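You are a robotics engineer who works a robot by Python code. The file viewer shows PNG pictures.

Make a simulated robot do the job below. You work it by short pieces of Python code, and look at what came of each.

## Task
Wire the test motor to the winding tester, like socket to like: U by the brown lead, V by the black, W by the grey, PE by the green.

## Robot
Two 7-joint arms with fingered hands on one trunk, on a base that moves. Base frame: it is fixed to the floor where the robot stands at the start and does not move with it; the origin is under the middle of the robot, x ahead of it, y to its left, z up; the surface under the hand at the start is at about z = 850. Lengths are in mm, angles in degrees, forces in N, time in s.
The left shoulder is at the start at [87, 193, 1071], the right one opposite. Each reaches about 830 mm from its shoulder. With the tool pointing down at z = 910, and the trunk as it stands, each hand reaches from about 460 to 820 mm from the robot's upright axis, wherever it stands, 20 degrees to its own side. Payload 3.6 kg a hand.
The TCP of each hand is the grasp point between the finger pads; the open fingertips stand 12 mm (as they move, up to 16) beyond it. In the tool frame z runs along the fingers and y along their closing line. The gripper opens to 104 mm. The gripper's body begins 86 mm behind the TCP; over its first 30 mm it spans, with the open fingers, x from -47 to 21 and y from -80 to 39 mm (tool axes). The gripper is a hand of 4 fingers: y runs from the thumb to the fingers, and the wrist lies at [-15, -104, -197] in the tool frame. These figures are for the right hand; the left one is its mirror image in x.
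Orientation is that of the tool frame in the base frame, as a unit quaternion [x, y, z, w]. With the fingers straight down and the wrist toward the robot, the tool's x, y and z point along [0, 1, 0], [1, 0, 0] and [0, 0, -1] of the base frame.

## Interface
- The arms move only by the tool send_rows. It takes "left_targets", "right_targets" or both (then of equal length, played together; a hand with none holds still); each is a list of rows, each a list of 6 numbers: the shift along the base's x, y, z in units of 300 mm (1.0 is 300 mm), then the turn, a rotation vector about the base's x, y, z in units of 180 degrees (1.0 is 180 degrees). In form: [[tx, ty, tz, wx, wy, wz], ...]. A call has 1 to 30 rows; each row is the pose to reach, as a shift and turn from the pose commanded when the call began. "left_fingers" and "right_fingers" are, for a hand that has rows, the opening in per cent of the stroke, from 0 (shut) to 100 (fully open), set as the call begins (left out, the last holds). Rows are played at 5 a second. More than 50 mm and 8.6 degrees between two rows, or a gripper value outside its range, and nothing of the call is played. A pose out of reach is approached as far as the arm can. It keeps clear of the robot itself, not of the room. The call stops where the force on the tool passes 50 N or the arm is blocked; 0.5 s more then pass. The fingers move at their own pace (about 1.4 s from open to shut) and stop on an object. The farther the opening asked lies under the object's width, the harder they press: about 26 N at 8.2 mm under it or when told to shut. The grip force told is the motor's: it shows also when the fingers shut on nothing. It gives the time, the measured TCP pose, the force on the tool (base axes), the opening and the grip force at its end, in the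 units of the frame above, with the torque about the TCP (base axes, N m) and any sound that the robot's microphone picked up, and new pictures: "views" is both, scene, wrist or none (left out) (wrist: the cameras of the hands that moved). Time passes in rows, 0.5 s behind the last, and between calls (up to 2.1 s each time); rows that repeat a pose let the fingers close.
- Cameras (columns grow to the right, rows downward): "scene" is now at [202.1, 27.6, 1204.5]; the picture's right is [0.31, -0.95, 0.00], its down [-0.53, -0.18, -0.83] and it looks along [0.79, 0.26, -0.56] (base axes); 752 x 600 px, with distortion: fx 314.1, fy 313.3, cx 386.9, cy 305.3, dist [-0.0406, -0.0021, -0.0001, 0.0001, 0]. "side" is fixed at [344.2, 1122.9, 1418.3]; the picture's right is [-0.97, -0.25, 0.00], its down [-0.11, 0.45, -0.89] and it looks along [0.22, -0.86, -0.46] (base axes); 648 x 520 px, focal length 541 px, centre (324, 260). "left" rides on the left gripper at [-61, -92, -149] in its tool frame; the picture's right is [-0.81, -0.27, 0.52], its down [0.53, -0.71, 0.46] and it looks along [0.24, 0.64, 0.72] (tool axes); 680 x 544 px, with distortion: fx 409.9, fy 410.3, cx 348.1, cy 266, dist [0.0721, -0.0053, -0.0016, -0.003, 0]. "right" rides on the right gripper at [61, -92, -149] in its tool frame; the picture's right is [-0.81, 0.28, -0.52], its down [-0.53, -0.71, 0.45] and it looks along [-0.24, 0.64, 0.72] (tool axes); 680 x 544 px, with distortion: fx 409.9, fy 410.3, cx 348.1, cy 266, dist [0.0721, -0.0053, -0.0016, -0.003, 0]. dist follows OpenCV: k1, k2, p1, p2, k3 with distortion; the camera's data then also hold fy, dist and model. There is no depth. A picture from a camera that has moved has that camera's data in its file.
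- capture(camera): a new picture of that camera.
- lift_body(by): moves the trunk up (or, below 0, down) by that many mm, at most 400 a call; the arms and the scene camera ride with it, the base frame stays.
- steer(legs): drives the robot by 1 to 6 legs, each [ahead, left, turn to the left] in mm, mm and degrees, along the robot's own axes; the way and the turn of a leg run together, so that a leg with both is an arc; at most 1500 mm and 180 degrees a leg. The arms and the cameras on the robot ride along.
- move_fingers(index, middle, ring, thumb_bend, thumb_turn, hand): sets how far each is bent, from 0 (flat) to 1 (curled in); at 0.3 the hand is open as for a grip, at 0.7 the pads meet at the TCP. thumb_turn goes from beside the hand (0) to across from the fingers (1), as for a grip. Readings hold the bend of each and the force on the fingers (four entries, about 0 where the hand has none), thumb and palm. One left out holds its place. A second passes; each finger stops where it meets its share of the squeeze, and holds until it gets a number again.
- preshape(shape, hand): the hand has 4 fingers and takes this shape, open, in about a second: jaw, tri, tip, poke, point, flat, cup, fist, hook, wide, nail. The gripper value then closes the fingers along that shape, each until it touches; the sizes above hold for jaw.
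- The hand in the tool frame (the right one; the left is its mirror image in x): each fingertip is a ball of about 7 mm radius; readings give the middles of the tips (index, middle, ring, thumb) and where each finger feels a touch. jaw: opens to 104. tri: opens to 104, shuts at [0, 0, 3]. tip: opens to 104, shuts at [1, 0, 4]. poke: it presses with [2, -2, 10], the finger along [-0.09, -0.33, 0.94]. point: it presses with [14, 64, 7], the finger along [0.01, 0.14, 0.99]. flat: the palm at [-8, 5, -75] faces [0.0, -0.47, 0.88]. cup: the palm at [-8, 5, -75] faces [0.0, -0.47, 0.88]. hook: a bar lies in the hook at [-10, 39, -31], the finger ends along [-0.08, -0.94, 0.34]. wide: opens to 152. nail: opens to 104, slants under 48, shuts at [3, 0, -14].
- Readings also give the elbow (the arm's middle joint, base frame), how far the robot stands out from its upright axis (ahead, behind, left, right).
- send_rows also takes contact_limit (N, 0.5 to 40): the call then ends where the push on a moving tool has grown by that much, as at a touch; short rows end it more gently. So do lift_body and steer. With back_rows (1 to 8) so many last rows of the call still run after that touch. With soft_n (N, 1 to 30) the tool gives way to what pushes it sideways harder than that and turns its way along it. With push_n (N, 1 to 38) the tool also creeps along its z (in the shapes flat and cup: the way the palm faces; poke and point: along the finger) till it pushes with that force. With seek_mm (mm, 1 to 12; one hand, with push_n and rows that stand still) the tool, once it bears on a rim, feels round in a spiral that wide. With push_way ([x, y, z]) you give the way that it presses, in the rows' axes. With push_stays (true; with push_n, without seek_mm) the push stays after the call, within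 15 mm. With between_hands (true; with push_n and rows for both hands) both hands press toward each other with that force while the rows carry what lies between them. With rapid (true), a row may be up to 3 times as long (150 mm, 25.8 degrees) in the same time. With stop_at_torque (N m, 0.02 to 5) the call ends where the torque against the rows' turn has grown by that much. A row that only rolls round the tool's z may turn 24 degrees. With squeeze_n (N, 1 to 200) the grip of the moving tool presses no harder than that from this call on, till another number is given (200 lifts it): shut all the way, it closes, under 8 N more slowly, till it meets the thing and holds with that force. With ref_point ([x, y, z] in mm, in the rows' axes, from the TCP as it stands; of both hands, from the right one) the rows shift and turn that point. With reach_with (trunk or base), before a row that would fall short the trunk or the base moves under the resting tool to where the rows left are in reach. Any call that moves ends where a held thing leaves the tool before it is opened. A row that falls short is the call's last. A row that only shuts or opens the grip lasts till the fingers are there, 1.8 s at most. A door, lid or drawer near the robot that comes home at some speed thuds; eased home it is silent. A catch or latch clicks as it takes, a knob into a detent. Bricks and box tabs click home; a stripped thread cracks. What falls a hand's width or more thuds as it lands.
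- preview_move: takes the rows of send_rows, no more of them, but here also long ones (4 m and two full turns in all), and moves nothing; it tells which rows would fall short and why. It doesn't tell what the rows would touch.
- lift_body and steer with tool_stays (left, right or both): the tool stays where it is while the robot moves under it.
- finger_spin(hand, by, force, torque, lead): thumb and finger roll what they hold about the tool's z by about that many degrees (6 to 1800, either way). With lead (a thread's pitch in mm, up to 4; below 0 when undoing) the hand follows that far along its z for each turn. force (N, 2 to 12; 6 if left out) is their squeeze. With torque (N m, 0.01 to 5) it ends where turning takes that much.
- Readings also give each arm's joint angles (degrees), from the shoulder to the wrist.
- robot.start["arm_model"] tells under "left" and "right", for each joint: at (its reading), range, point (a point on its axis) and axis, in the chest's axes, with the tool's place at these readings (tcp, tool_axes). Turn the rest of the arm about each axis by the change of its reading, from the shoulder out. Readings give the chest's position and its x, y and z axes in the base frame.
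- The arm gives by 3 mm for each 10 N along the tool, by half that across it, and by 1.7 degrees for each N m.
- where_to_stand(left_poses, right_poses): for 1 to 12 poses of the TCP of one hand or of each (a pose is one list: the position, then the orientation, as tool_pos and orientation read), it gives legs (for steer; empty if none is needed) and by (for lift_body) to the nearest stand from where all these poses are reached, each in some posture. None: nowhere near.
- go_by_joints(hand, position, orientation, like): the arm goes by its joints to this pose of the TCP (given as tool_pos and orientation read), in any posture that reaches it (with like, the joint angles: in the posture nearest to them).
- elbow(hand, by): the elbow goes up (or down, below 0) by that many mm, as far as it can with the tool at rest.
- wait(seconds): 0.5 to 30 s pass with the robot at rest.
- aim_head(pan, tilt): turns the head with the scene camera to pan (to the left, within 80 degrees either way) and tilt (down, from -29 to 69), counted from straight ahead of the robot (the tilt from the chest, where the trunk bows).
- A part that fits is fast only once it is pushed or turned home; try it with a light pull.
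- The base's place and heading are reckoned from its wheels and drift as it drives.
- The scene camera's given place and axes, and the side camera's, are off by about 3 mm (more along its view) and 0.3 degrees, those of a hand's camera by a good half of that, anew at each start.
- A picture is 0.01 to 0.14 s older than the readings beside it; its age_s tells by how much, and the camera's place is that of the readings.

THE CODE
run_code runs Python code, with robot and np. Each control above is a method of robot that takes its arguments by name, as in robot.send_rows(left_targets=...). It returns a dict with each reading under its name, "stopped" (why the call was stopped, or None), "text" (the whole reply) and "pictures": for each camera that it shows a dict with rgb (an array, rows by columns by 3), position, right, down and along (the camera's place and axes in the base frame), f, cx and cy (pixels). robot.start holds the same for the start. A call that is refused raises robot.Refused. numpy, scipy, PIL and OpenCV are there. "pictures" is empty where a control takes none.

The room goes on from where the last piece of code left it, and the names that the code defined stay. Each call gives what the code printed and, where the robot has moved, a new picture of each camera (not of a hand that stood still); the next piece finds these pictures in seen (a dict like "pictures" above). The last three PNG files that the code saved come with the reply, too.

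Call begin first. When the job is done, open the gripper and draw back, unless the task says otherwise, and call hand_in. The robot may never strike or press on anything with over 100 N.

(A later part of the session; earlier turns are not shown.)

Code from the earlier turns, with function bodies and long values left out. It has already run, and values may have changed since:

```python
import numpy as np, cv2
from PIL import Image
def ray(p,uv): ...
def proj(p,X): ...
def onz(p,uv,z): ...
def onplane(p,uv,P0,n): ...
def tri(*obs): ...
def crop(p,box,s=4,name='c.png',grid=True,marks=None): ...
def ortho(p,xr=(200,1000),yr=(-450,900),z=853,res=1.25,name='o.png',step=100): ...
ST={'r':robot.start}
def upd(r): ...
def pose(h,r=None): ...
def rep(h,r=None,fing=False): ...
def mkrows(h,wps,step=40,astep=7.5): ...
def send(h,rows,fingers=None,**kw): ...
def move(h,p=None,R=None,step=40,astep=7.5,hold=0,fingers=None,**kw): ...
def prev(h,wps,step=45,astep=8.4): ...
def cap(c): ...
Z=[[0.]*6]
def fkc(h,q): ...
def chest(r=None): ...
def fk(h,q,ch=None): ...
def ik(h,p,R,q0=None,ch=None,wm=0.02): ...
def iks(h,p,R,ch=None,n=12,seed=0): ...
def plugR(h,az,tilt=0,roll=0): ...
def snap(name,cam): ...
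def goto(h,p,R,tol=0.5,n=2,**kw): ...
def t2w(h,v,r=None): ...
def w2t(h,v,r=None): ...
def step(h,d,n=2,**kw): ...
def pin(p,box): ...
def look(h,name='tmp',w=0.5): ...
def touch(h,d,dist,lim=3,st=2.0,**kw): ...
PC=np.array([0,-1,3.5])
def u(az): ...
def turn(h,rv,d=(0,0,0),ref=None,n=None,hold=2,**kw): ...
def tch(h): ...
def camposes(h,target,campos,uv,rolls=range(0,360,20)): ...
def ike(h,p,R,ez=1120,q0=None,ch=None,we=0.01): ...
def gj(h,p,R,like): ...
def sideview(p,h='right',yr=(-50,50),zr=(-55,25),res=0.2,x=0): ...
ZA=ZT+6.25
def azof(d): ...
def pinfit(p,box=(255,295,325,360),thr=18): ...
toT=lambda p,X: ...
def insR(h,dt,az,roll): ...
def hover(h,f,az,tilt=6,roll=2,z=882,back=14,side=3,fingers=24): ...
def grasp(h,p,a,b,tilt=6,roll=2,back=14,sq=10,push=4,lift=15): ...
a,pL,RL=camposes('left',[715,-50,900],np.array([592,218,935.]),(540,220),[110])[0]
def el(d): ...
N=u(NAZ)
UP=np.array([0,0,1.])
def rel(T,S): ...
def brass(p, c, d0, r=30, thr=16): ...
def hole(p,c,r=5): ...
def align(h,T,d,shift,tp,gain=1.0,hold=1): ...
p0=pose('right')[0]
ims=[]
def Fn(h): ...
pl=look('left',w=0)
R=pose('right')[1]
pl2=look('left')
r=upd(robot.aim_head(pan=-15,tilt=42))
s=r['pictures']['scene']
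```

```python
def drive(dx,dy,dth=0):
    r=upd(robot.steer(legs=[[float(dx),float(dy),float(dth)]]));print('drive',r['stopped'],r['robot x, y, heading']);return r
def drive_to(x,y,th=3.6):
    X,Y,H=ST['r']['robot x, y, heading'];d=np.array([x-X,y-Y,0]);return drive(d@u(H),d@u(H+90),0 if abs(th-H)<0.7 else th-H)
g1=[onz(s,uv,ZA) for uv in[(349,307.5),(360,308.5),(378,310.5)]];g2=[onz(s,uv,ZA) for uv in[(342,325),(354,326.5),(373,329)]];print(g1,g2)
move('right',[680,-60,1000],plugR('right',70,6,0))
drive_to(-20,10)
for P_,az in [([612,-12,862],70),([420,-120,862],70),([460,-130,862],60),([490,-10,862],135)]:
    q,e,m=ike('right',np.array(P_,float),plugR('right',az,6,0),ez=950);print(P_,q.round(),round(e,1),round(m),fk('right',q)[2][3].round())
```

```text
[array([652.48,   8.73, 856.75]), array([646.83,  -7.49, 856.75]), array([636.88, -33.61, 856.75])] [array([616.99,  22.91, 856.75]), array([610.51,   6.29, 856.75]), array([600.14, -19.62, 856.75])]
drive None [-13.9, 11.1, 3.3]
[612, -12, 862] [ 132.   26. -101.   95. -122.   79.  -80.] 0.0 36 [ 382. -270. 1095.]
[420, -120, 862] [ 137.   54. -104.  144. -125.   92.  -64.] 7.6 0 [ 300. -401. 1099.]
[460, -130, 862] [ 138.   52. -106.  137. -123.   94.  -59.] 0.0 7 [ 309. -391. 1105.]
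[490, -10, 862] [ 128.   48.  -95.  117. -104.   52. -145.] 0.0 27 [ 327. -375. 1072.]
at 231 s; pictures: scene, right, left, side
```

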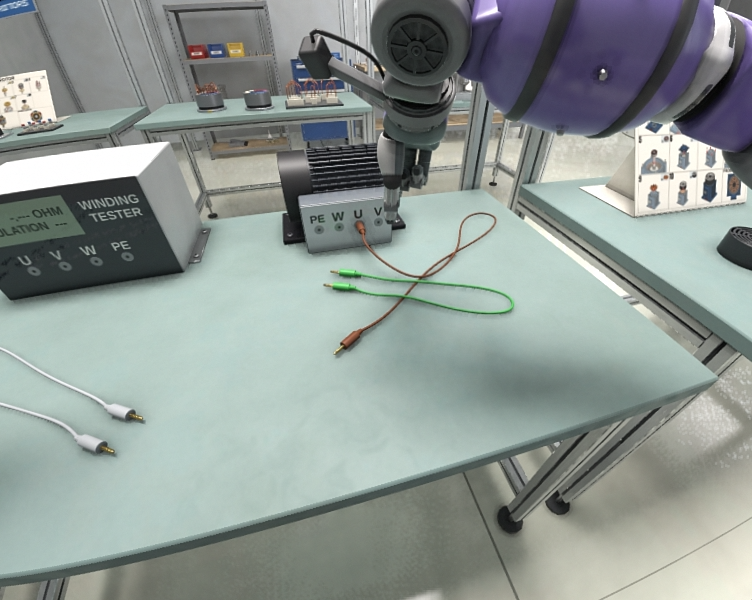

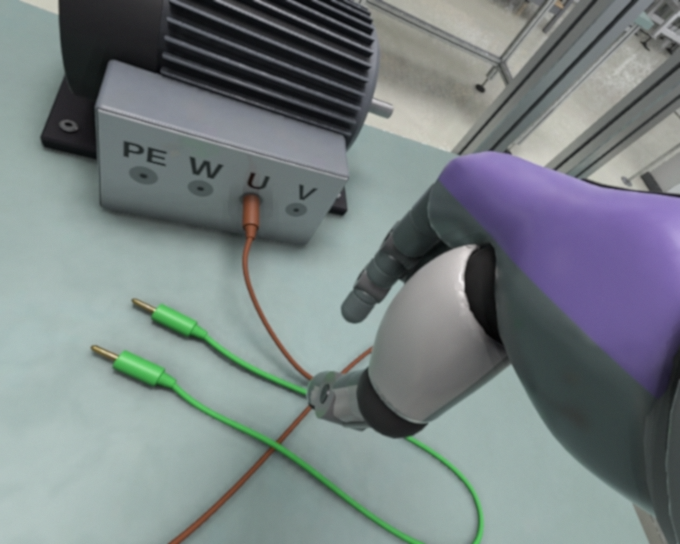

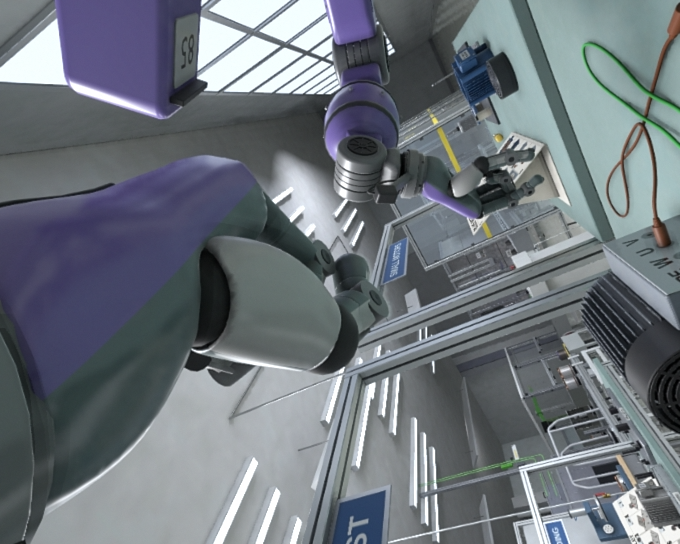

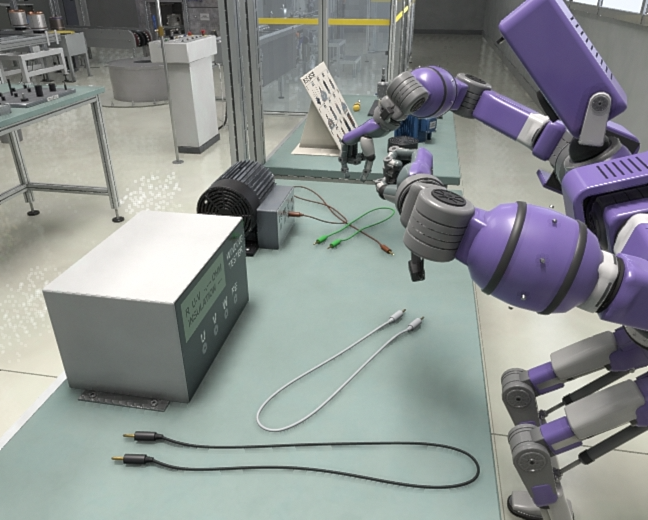

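```python
drive_to(-70,10)
def hover(h,f,az,tilt=6,roll=-1,z=882,back=14,side=3,fingers=24,zt=None):
    sg=1 if h=='right' else -1
    R=plugR(h,az,tilt,roll);g=np.array(f,float)-back*u(az)-R.apply(PC)+side*u(az+90*sg);g[2]=z
    cur=pose(h)[0]
    if np.linalg.norm(cur[:2]-g[:2])>25 or np.degrees((pose(h)[1]*R.inv()).magnitude())>20:
        r=move(h,[g[0],g[1],zt or max(cur[2],z+45)],R,fingers=fingers)
        if r['stopped']:print(r['stopped']);return
    r=move(h,g,R,step=25,hold=1,fingers=fingers);rep(h)
    return look(h)
def findpin(h,p,f,az):
    f=np.array(f,float);f[2]=ZA;c=proj(p,[f+9*u(az),f+18*u(az)]);return brass(p,c[0],c[1]-c[0],r=36)
def showpin(p,a,b,name='a.png'):
    c=(np.array(a)+np.array(b))/2;crop(p,(c[0]-80,c[1]-60,c[0]+80,c[1]+70),5,name,marks=[a,b])
p=hover('right',g2[1],69);a,b=findpin('right',p,g2[1],69);showpin(p,a,b);print(onz(p,a,ZA),onz(p,b,ZA))
```

```text
drive None [-70.4, 7.0, 3.5]
right t 234.9 stop None pos [602.6  -5.6 882.1] F [-0.2, 0.0, -0.9] T [-0.01, -0.02, 0.03] w 24.7 g 0.0 q [131.0, 21.0, -97.0, 81.0, -122.0, 79.0, -89.0]
[614.29  29.23 856.75] [608.35  12.78 856.75]
at 235 s; pictures: scene, right, left, side, a.png
```

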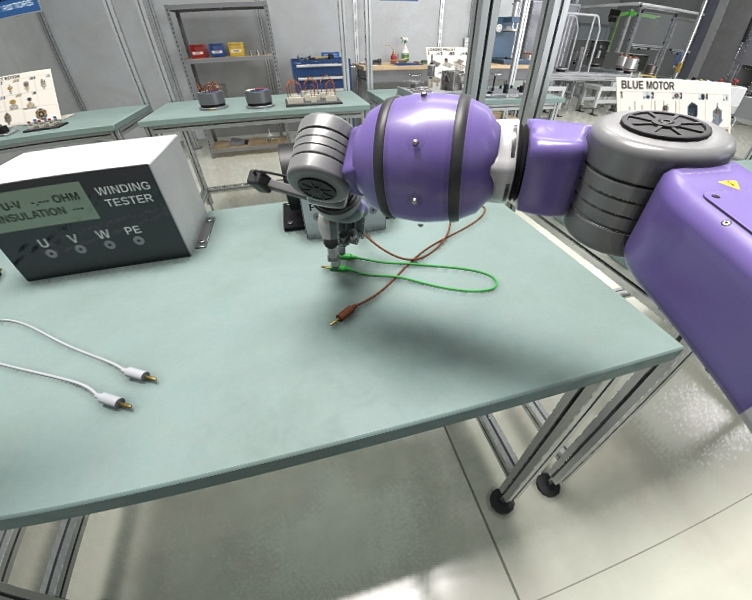

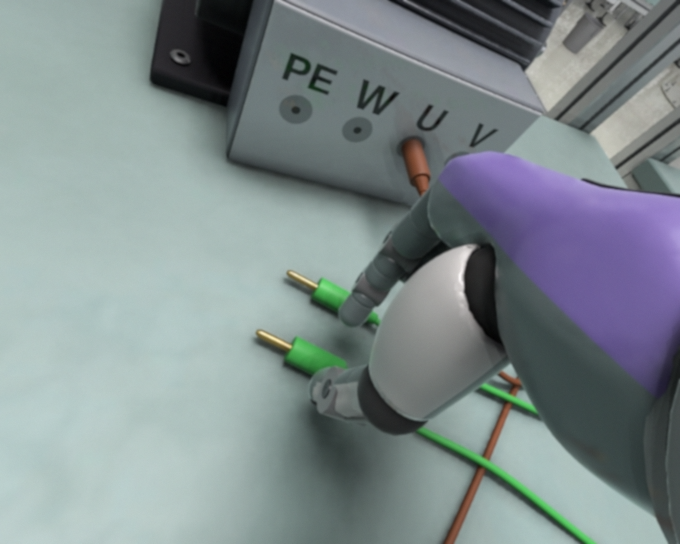

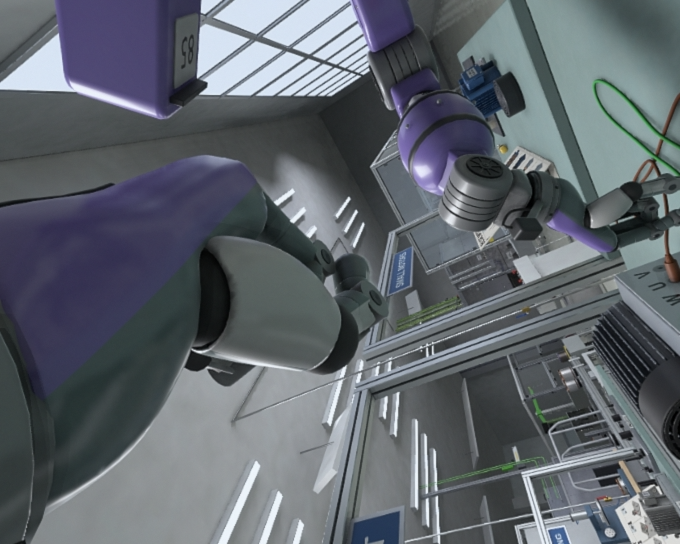

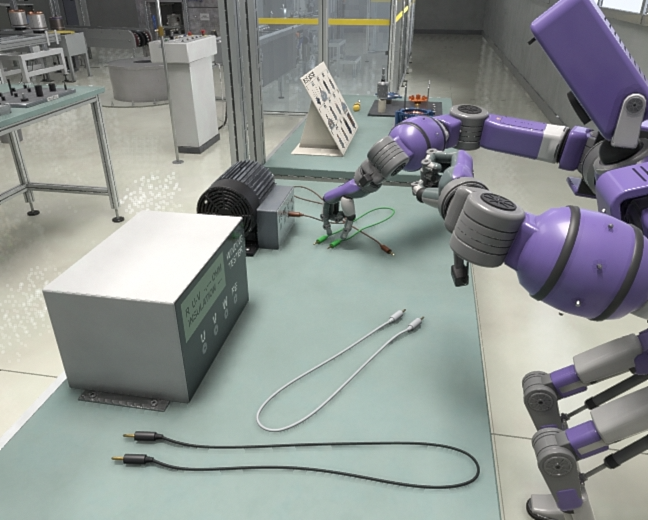

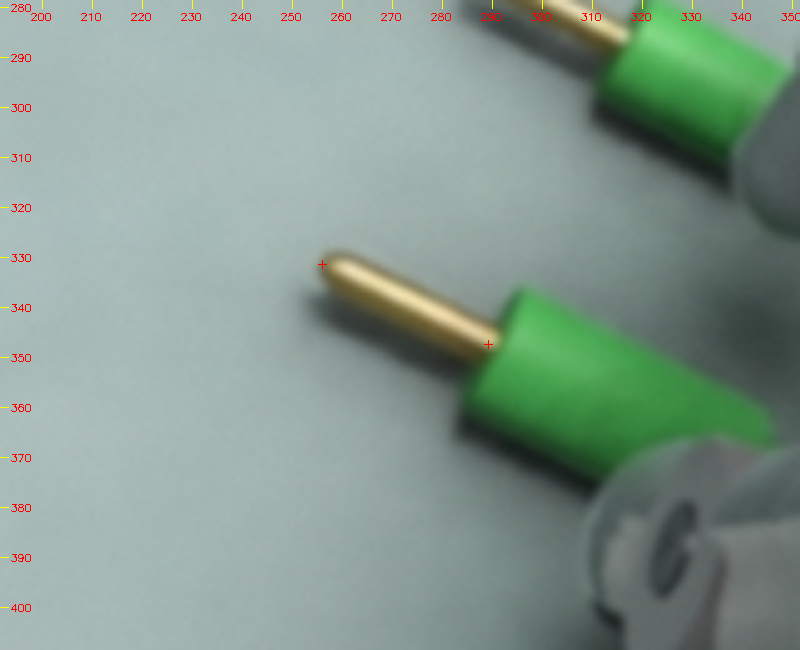

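```python
def grasp(h,p,a,b,tilt=6,roll=-1,back=15,sq=7,push=4,lift=15):
    t=onz(p,a,ZA);f=onz(p,b,ZA);az=azof(t-f);L_=np.linalg.norm(t-f);print('plug',t,f,round(az,1),round(L_,1))
    assert 15.5<L_<20.5
    f=t-18*u(az)
    R=plugR(h,az,tilt,roll);g=f-back*u(az)-R.apply(PC)
    rv=np.degrees((R*p['tR'].inv()).as_rotvec())
    d=np.array([g[0]-p['tp'][0],g[1]-p['tp'][1],0]);print('corr',d,rv)
    turn(h,rv,d+[0,0,min(0,878-p['tp'][2])],hold=0)
    turn(h,[0,0,0],[0,0,-8],n=2,hold=1)
    r=touch(h,[0,0,-1],16,lim=3,st=1.5);rep(h);print(tch(h))
    assert r['stopped'] and pose(h)[0][2]<865.5
    r=send(h,Z*13,fingers=0,squeeze_n=sq,push_n=push,push_way=[0,0,-1]);rep(h);print(tch(h),r[h+'_finger forces'])
    r=turn(h,[0,0,0],[0,0,lift],n=3,hold=1);print(r['stopped'])
    p=look(h);rep(h,fing=True);print(tch(h))
    return p
p=grasp('right',p,a,b);print(pinfit(p));crop(p,(260,280,400,420),5,'a.png');
```

```text
plug [614.29  29.23 856.75] [608.35  12.78 856.75] 70.1 17.5
corr [1.22 2.8  0.  ] [0.21 0.   1.01]
right t 239.0 stop stopped in row 9 (right hand): the force on the tool changed by as much as was asked; the commanded pose now lies on the row's line, as far along as the tool got pos [604.3  -3.8 863.4] F [0.1, -0.1, 1.5] T [0.01, 0.02, 0.01] w 25.3 g 0.0 q [129.0, 21.0, -98.0, 81.0, -123.0, 76.0, -88.0]
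[None, None, None, [-5.1, -22.1, 11.3]]
right t 243.1 stop None pos [604.4  -3.5 862.9] F [0.5, -0.3, 4.5] T [-0.04, 0.06, -0.02] w 11.0 g 6.8 q [129.0, 21.0, -98.0, 81.0, -123.0, 76.0, -88.0]
[[0.6, 6.0, 5.3], None, None, [-0.6, -7.5, 5.2]] [6.8, 0.0, 0.0, 0.0, 8.9, 0.0]
None
right t 244.6 stop None pos [605.2  -3.7 874.1] F [0.3, -0.2, -0.6] T [0.0, 0.0, -0.02] w 10.9 g 7.3 q [130.0, 21.0, -97.0, 81.0, -122.0, 77.0, -89.0]
   tips [[0.9, 9.5, 5.0], [-9.1, -2.0, -58.1], [-25.1, -5.5, -65.6], [-0.7, -11.6, 1.4]] ff [6.0, 0.0, 0.0, 0.0, 5.9, 0.0] bend [0.67, 1.0, 1.0, 0.66, 1.0]
[[1.1, 6.1, 5.3], None, None, [0.2, -6.7, 4.7]]
(array([275.77, 316.64]), array([311.53, 333.86]), np.float64(25.71220602914558))
at 245 s; pictures: scene, right, side, a.png
```

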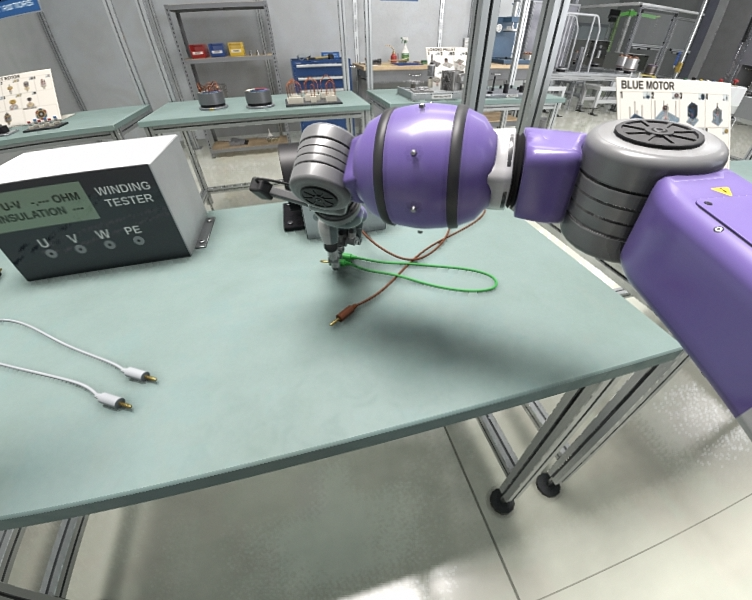

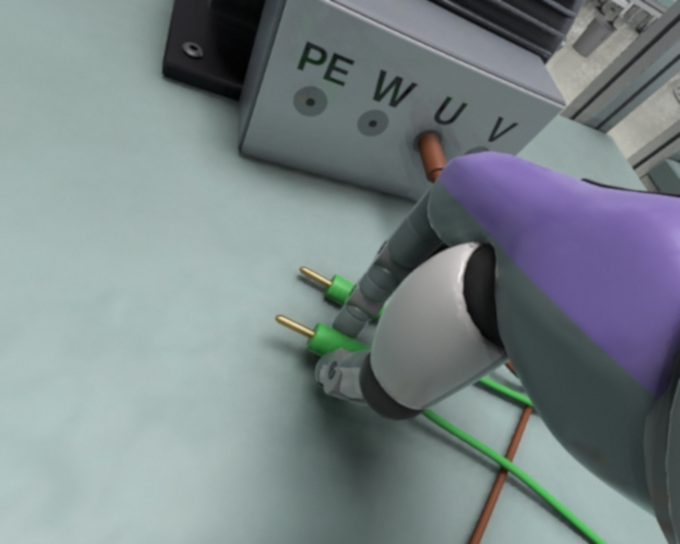

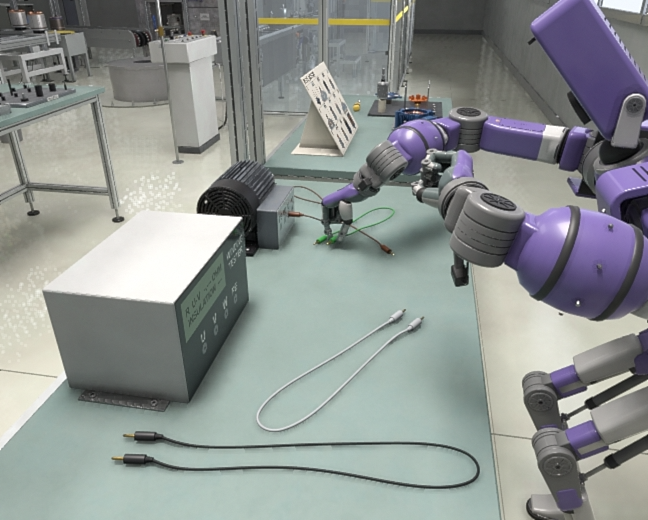

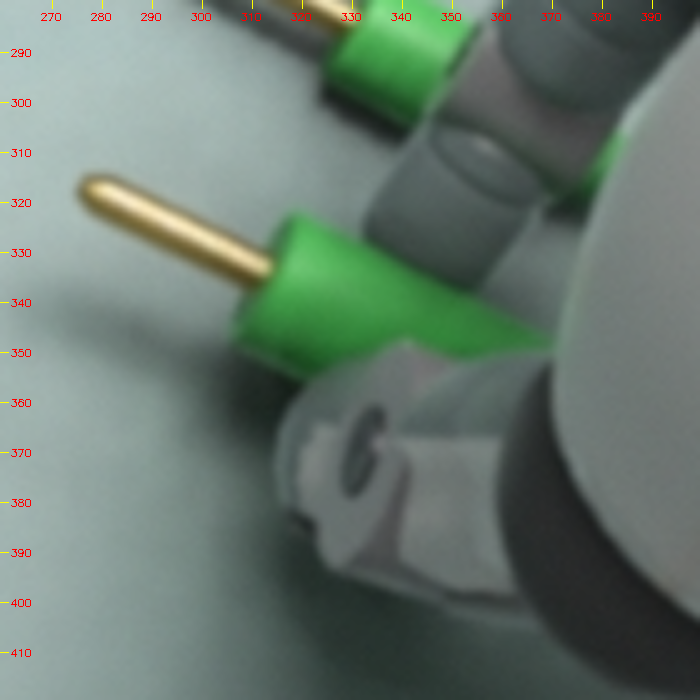

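```python
def held(h):
    f=ST['r'][h+'_finger forces'];return f[0]>2 and f[4]>2 and ST['r'][h+'_fingertips'][0][1]-ST['r'][h+'_fingertips'][3][1]>16
def lay(h,xy,R,zc=890,fingers=24):
    r=move(h,[xy[0],xy[1],zc],R,step=15,astep=5);print(r['stopped'],held(h),tch(h));assert held(h)
    r=move(h,[xy[0],xy[1],872],R,step=8,hold=1)
    r=touch(h,[0,0,-1],16,lim=2.5,st=1.2);rep(h)
    r=send(h,Z*5,fingers=fingers)
    r=turn(h,[0,0,0],[0,0,45],n=4,hold=0)
    return look(h)
turn('right',[0,0,0],[0,0,20],n=2,hold=0)
print(prev('right',[([385,-85,890],plugR('right',95,6,0))])['text'])
p=lay('right',(385,-85),plugR('right',95,6,0))
```

```text
every row is in reach
right fingertips at the last pose, as now bent (base frame): [[395.0, -81.0, 886.0], [384.0, -98.0, 947.0], [383.0, -115.0, 953.0], [373.0, -84.0, 888.0]]
None True [[0.9, 6.0, 4.9], None, None, [1.1, -7.3, 3.8]]
right t 253.3 stop stopped in row 12 (right hand): the force on the tool changed by as much as was asked; the commanded pose now lies on the row's line, as far along as the tool got pos [383.9 -83.7 861.9] F [0.2, -0.4, 0.7] T [0.01, 0.0, 0.02] w 11.6 g 7.0 q [132.0, 57.0, -98.0, 140.0, -126.0, 76.0, -90.0]
at 257 s; pictures: scene, right, side
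```

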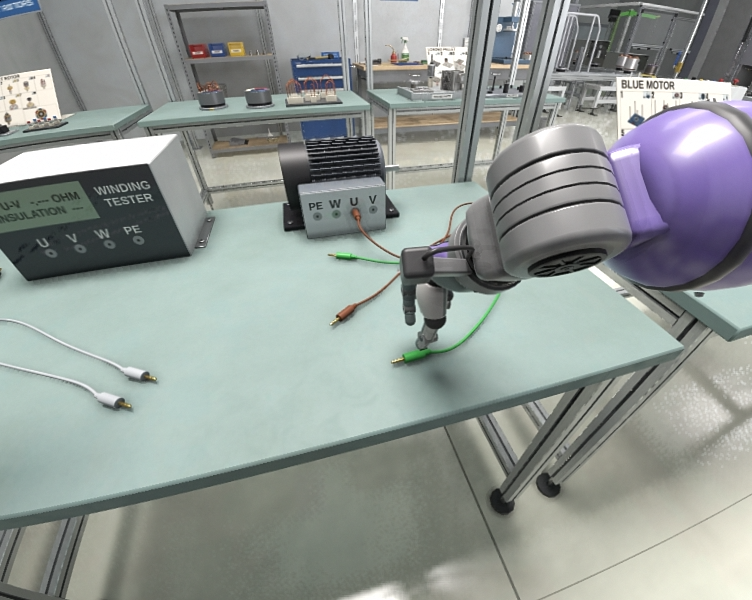

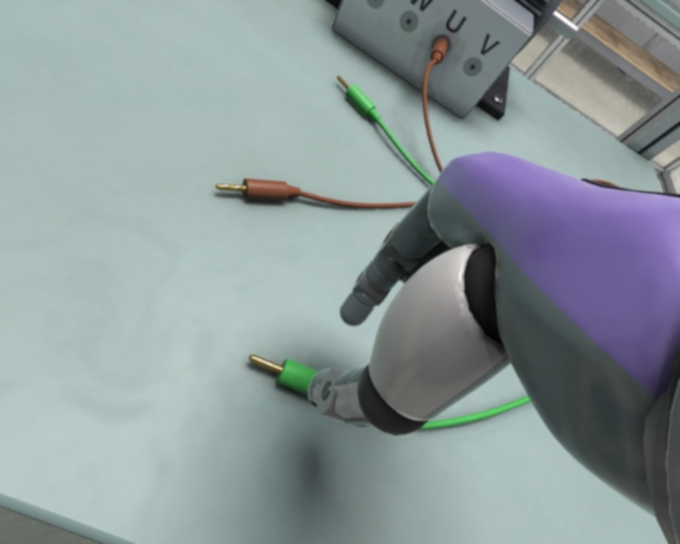

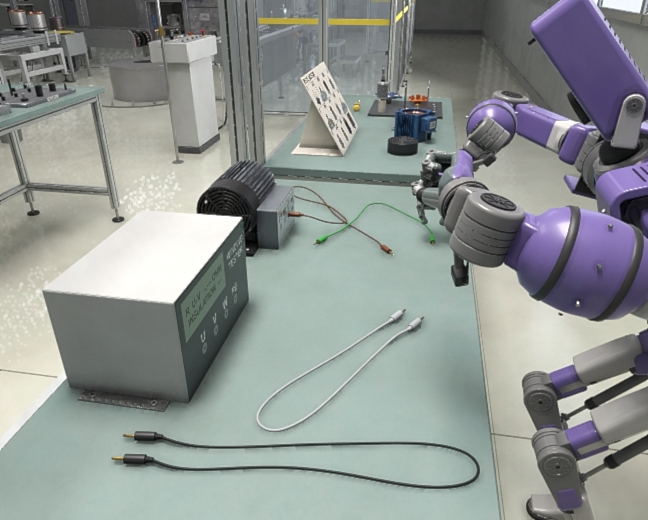

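```python
f=onz(p,(347,87),ZA);print(f)
p=hover('right',g1[1]+[-2,6,0],70,roll=0.5);a,b=findpin('right',p,g1[1]+[-2,6,0],70);showpin(p,a,b)
p=grasp('right',p,a,b,roll=0.5);print(pinfit(p))
turn('right',[0,0,0],[0,0,20],n=2,hold=0)
p=lay('right',(440,-100),plugR('right',100,6,0))
move('right',[500,-30,1000],plugR('right',120,6,0))
```

```text
[643.49   0.6  856.75]
right t 260.0 stop None pos [638.4 -13.3 881.7] F [-0.8, 0.5, -0.3] T [0.03, 0.02, -0.02] w 25.7 g 0.0 q [130.0, 18.0, -96.0, 69.0, -119.0, 74.0, -98.0]
plug [651.68  14.49 856.75] [645.68  -1.87 856.75] 69.9 17.4
corr [ 2.69 -4.15  0.  ] [-0.15  0.12 -0.09]
right t 264.3 stop stopped in row 9 (right hand): the force on the tool changed by as much as was asked; the commanded pose now lies on the row's line, as far along as the tool got pos [641.  -17.  861.6] F [-0.3, 0.7, 1.1] T [-0.01, -0.02, -0.06] w 25.7 g 0.1 q [128.0, 18.0, -96.0, 69.0, -120.0, 72.0, -97.0]
[[3.2, 20.9, 12.0], None, None, None]
right t 268.3 stop None pos [641.1 -17.  861.5] F [-0.3, -1.2, 3.7] T [-0.01, -0.02, -0.05] w 6.5 g 6.9 q [128.0, 18.0, -96.0, 69.0, -121.0, 72.0, -97.0]
[[1.4, 6.2, 5.1], None, None, [0.2, -6.5, 4.4]] [8.8, 0.0, 0.0, 0.0, 8.3, 0.1]
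None
right t 269.9 stop None pos [637.9 -17.  875.7] F [-0.5, 0.3, 0.3] T [-0.01, 0.02, -0.01] w 6.3 g 7.0 q [129.0, 18.0, -96.0, 69.0, -120.0, 74.0, -98.0]
   tips [[1.3, 10.1, 4.4], [-7.9, -1.6, -58.3], [-25.7, -4.0, -65.6], [0.2, -12.7, 2.8]] ff [7.1, 0.0, 0.0, 0.0, 7.3, 0.1] bend [0.67, 1.0, 1.0, 0.67, 1.0]
[[0.7, 4.7, 4.8], None, None, [-0.6, -6.9, 4.2]]
(array([273.32, 317.23]), array([308.99, 334.36]), np.float64(25.642837366986107))
None True [[1.6, 5.0, 4.9], None, None, [0.3, -7.8, 3.5]]
right t 277.5 stop stopped in row 9 (right hand): the force on the tool changed by as much as was asked; the commanded pose now lies on the row's line, as far along as the tool got pos [ 440.3 -100.3  862.9] F [1.4, 0.1, -0.3] T [-0.01, -0.05, 0.01] w 6.2 g 7.0 q [130.0, 59.0, -96.0, 128.0, -122.0, 67.0, -108.0]
at 283 s; pictures: scene, right, side, a.png
```

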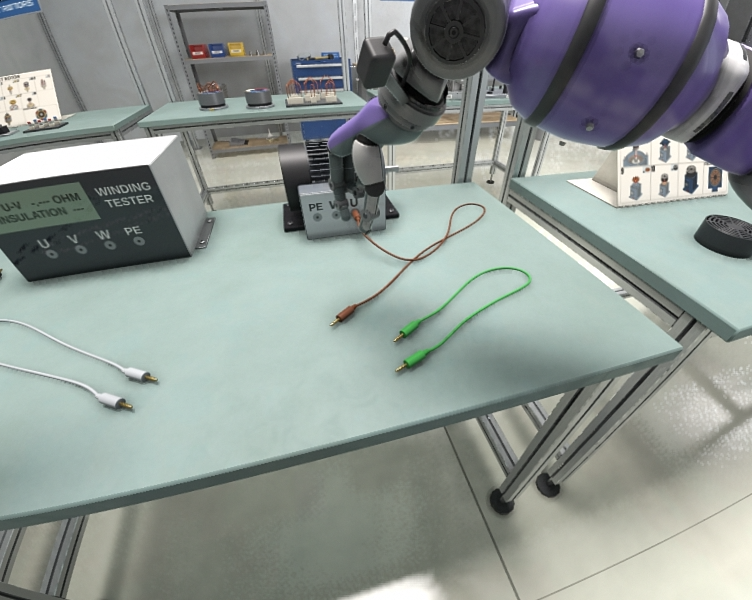

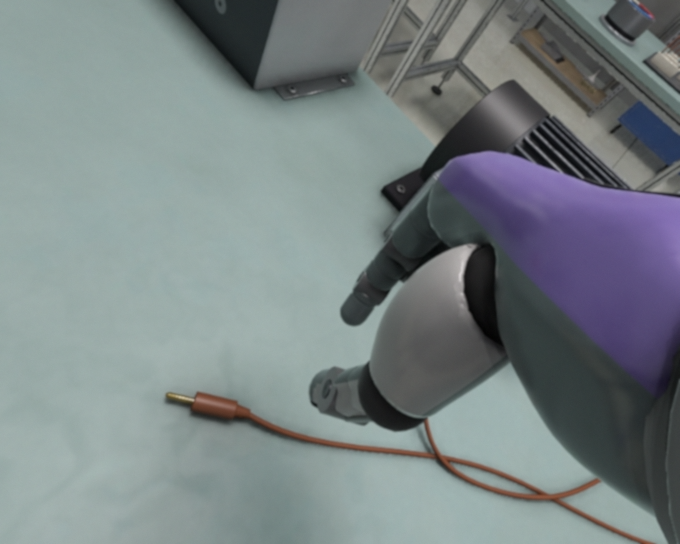

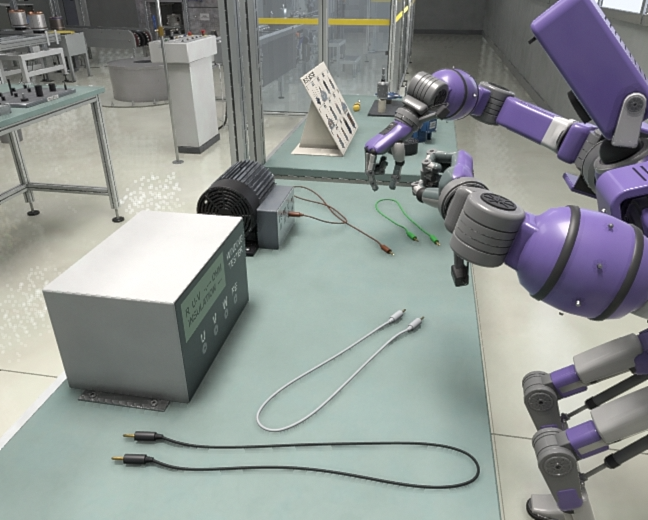

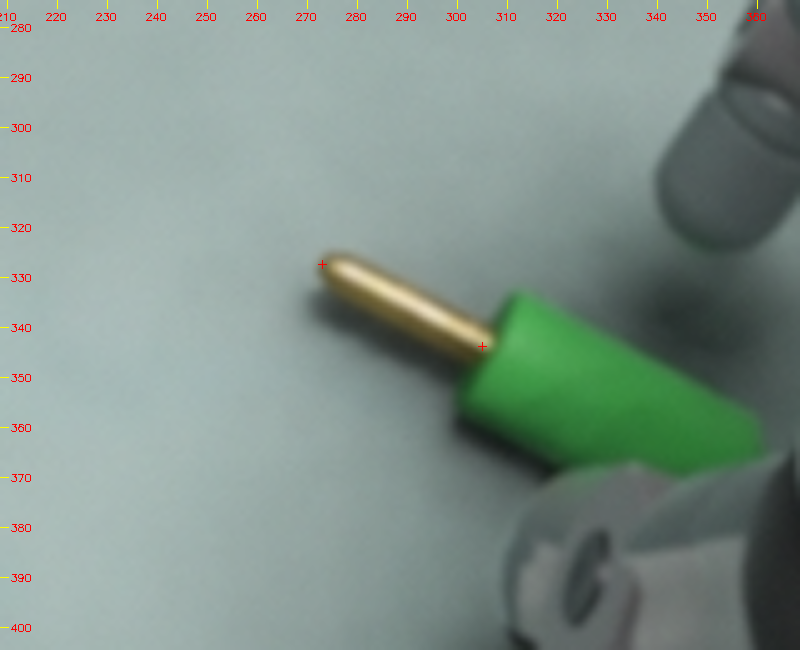

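```python
p=look('right');f=onz(p,(192,402),ZA);t=onz(p,(166,396),ZA);print(f,azof(t-f))
p=hover('right',f,azof(t-f),roll=0);a,b=findpin('right',p,f,azof(t-f));showpin(p,a,b)
p=grasp('right',p,a,b,roll=0);print(pinfit(p))
r=upd(robot.aim_head(pan=65,tilt=15));Image.fromarray(r['pictures']['scene']['rgb']).save('b.png')
r=upd(robot.aim_head(pan=0,tilt=40))
```

```text
[470.8    6.72 856.75] 130.57800887987315
right t 285.8 stop None pos [480.4  -6.1 882.1] F [-0.3, 0.0, 0.1] T [0.03, -0.03, 0.0] w 24.8 g 0.1 q [128.0, 44.0, -91.0, 108.0, -101.0, 55.0, -147.0]
plug [460.66  20.18 856.75] [472.66   6.85 856.75] 132.0 17.9
corr [3.5  2.54 0.  ] [-0.14  0.01  1.21]
right t 289.7 stop stopped in row 8 (right hand): the force on the tool changed by as much as was asked; the commanded pose now lies on the row's line, as far along as the tool got pos [482.6  -3.1 862. ] F [0.8, -0.2, 1.1] T [0.01, 0.0, 0.02] w 27.5 g 0.1 q [126.0, 43.0, -92.0, 106.0, -103.0, 53.0, -148.0]
None
right t 294.1 stop None pos [482.7  -3.2 861.5] F [-0.9, -1.7, 4.8] T [-0.02, 0.03, 0.01] w 10.5 g 6.9 q [126.0, 43.0, -92.0, 106.0, -103.0, 52.0, -148.0]
[[0.9, 3.5, 3.7], None, None, [-1.6, -10.2, 5.2]] [5.6, 0.1, 0.0, 0.0, 8.3, 0.0]
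None
right t 295.6 stop None pos [483.6  -3.  874.1] F [-0.8, 0.1, -0.4] T [0.02, 0.03, 0.01] w 9.6 g 7.1 q [127.0, 43.0, -91.0, 106.0, -101.0, 54.0, -149.0]
   tips [[1.0, 11.2, 3.4], [-8.6, -2.0, -59.2], [-25.2, -4.1, -65.1], [0.3, -12.3, 1.5]] ff [5.0, 0.0, 0.1, 0.0, 5.0, 0.0] bend [0.67, 1.0, 1.0, 0.65, 1.0]
[[0.7, 5.4, 4.8], None, None, [0.3, -6.9, 4.1]]
(array([275.82, 317.72]), array([312.69, 336.02]), np.float64(26.395112980137124))
at 299 s; pictures: scene, right, side, a.png, b.png
```

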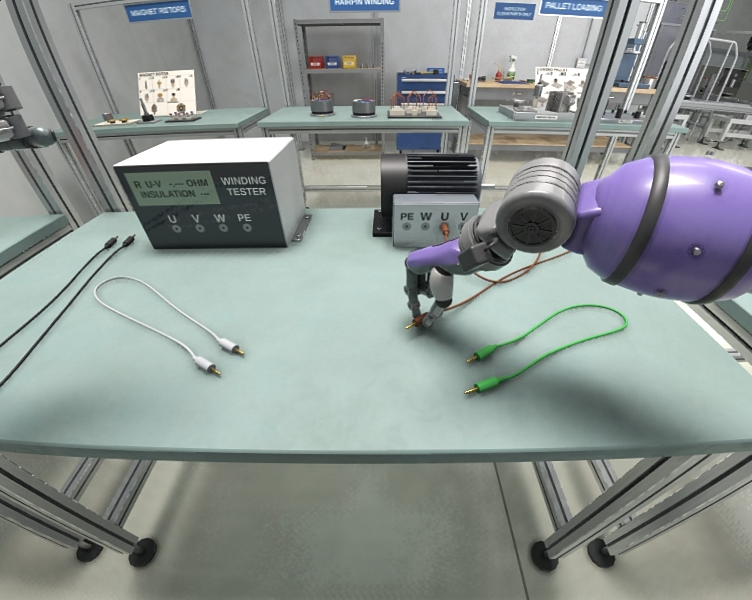

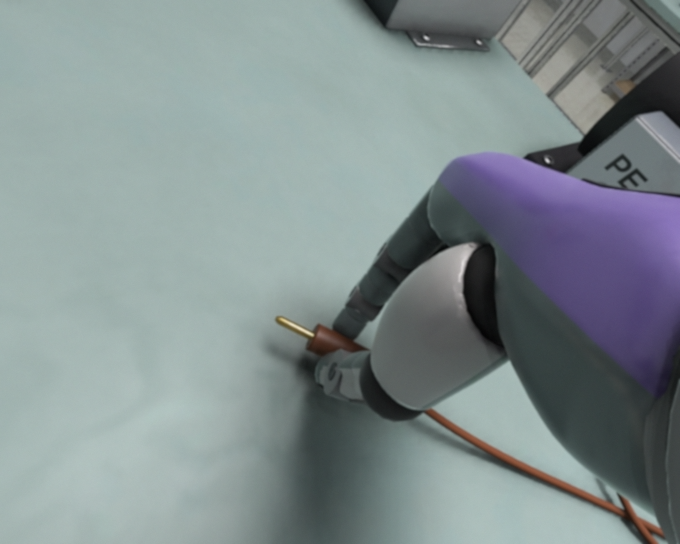

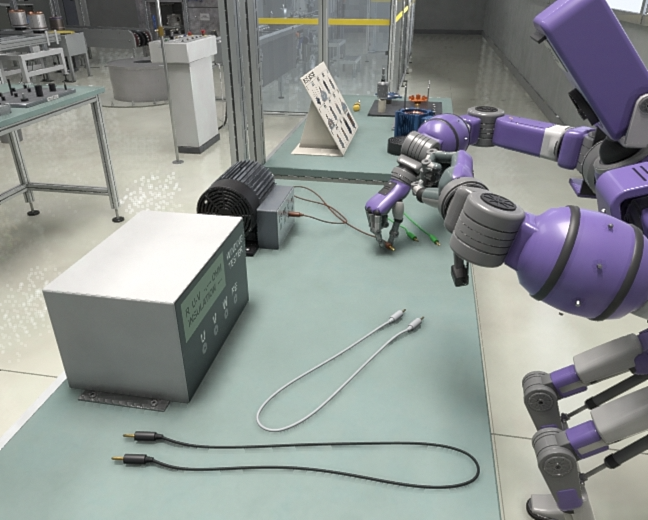

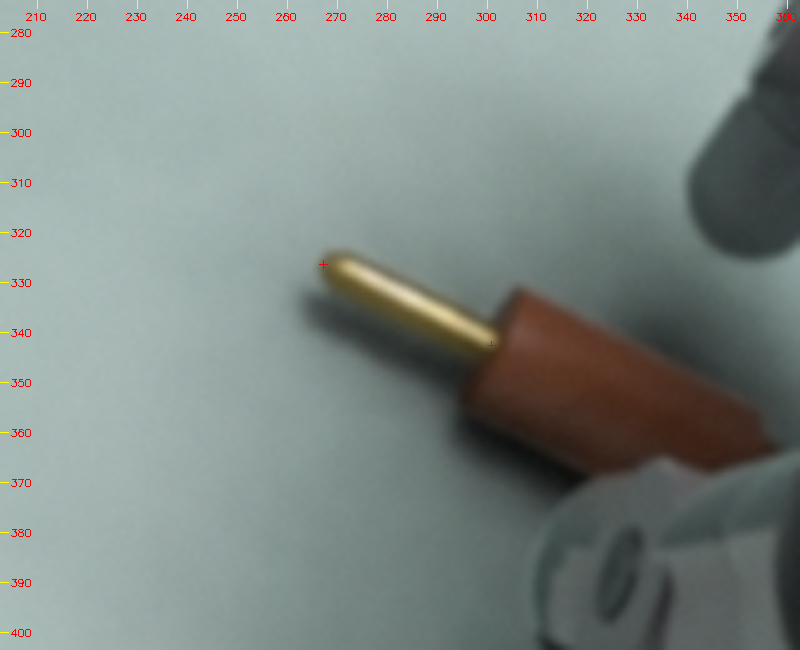

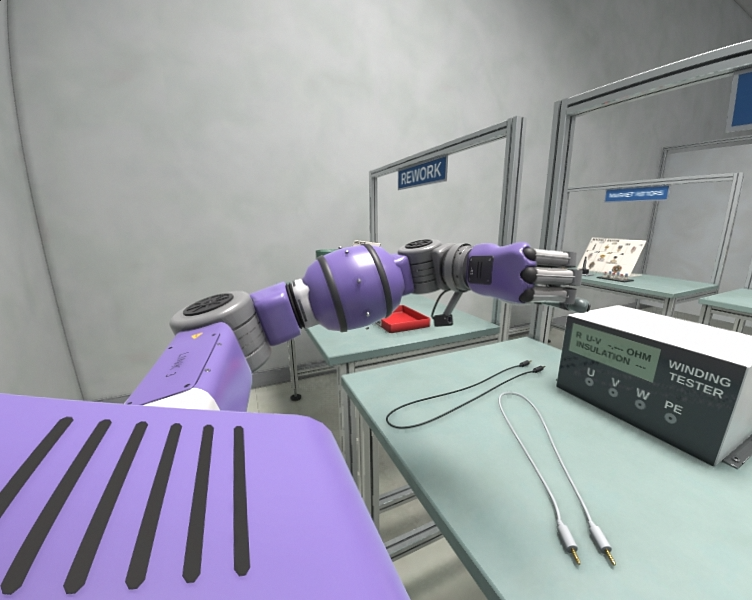

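```python
s=seen['scene'];print('table legs',onz(s,(143,551),10),onz(s,(90,549),10),onz(s,(545,556),10))
move('right',[490,0,900],None,step=10)
move('right',[545,40,900],plugR('right',95,6,0),step=15,astep=5);print(held('right'))
drive(0,260);rep('right');print(held('right'),tch('right'))
r=upd(robot.aim_head(pan=-25,tilt=38))
```

```text
table legs [296.8  791.22  10.  ] [279.07 968.3   10.  ] [ 372.46 -447.39   10.  ]
True
drive None [-89.8, 273.6, 3.5]
right t 305.4 stop None pos [530.2 305.3 900. ] F [0.0, 0.3, 0.7] T [0.01, 0.01, 0.0] w 9.8 g 6.6 q [133.0, 25.0, -94.0, 94.0, -116.0, 71.0, -106.0]
True [[2.2, 5.9, 4.8], None, None, [0.7, -6.3, 4.3]]
at 307 s; pictures: scene, right, left, side
```

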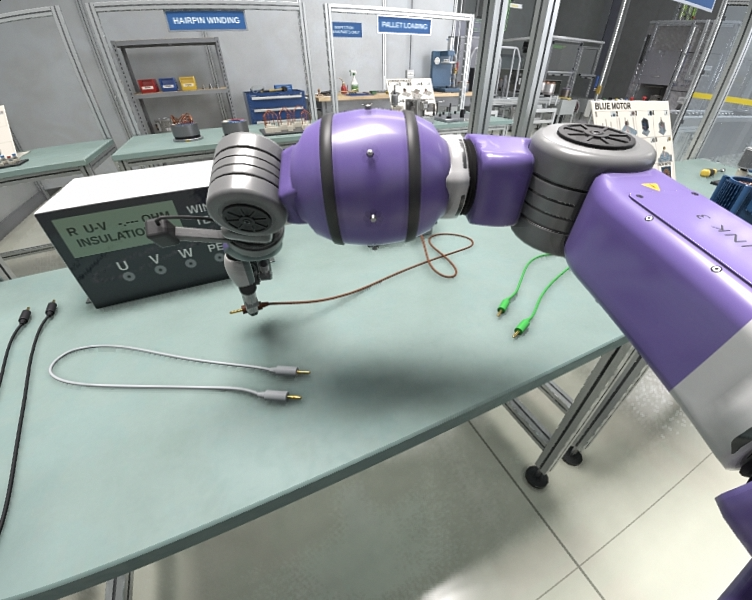

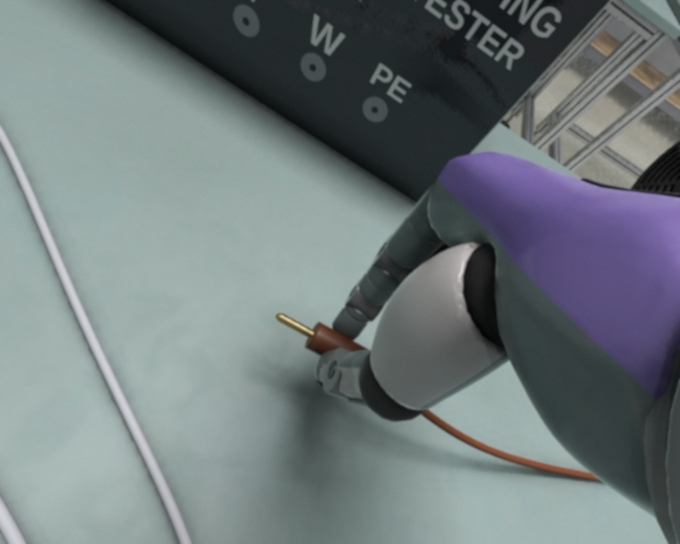

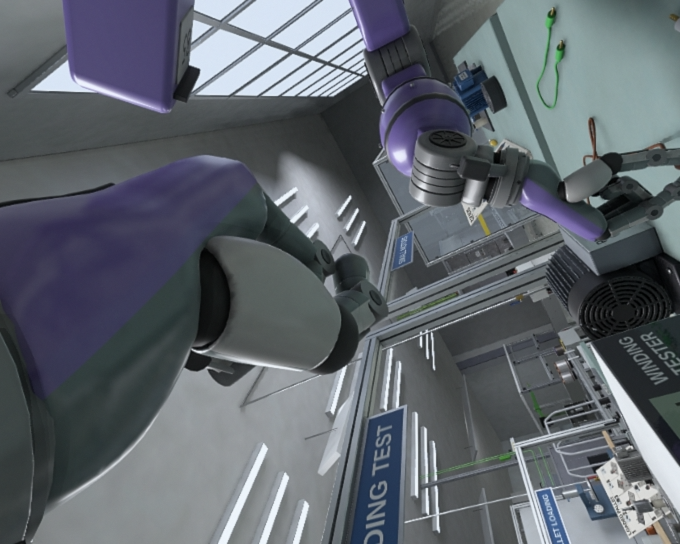

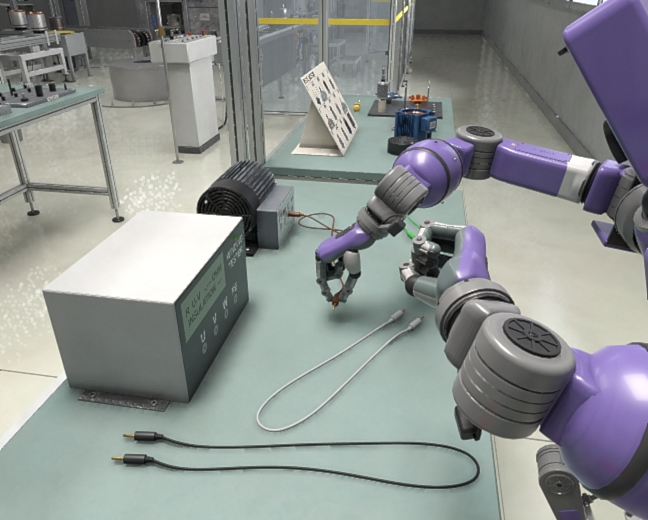

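```python
crop(seen['scene'],(380,205,500,295),8,'a.png');crop(seen['side'],(275,190,365,260),10,'b.png');
```

```text
at 307 s; pictures: a.png, b.png
```

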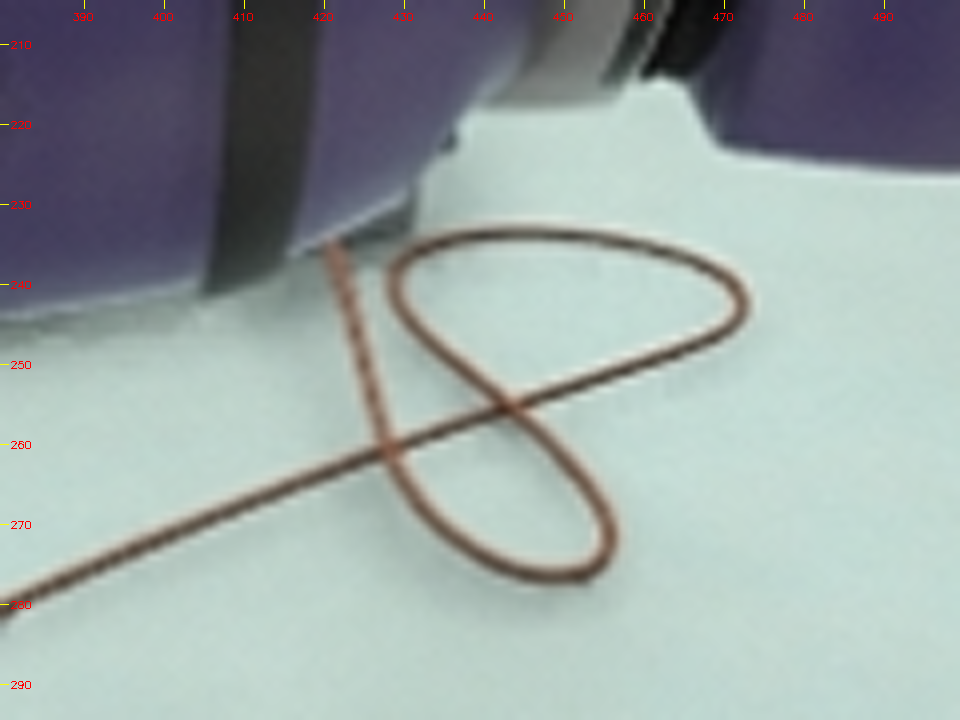

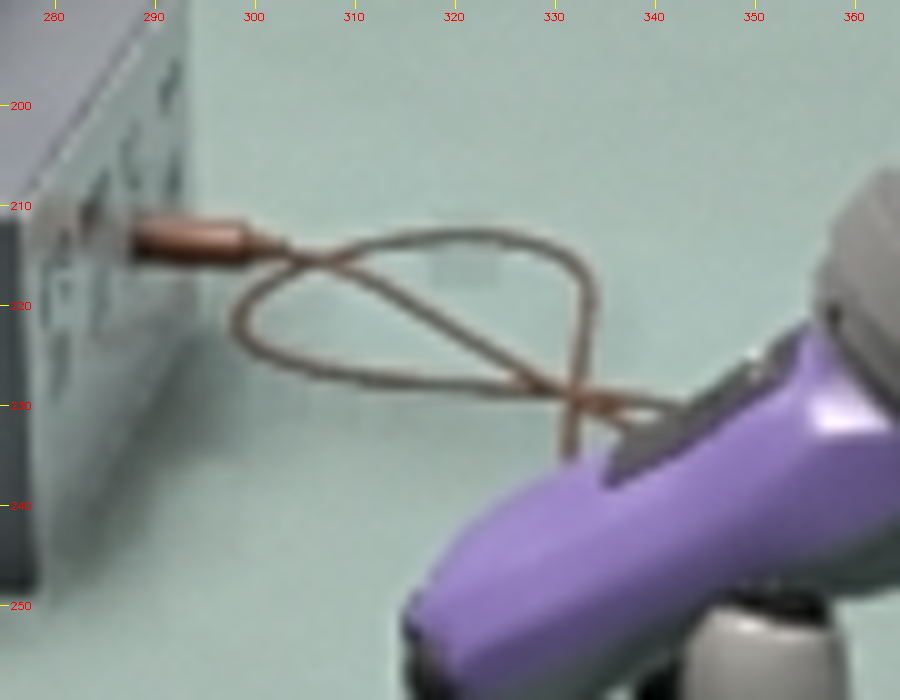

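```python
drive(85,200);rep('right');print(held('right'),tch('right'))
r=upd(robot.aim_head(pan=-35,tilt=35))
crop(r['pictures']['scene'],(400,200,620,330),5,'a.png');
```

```text
drive None [-15.7, 478.1, 3.6]
right t 309.5 stop None pos [602.1 511.3 901.4] F [1.2, 0.1, -0.6] T [0.0, 0.01, -0.02] w 9.3 g 7.1 q [133.0, 25.0, -94.0, 94.0, -116.0, 71.0, -106.0]
True [[1.0, 6.0, 6.3], None, None, [1.1, -6.2, 4.8]]
at 311 s; pictures: scene, right, left, side, a.png
```

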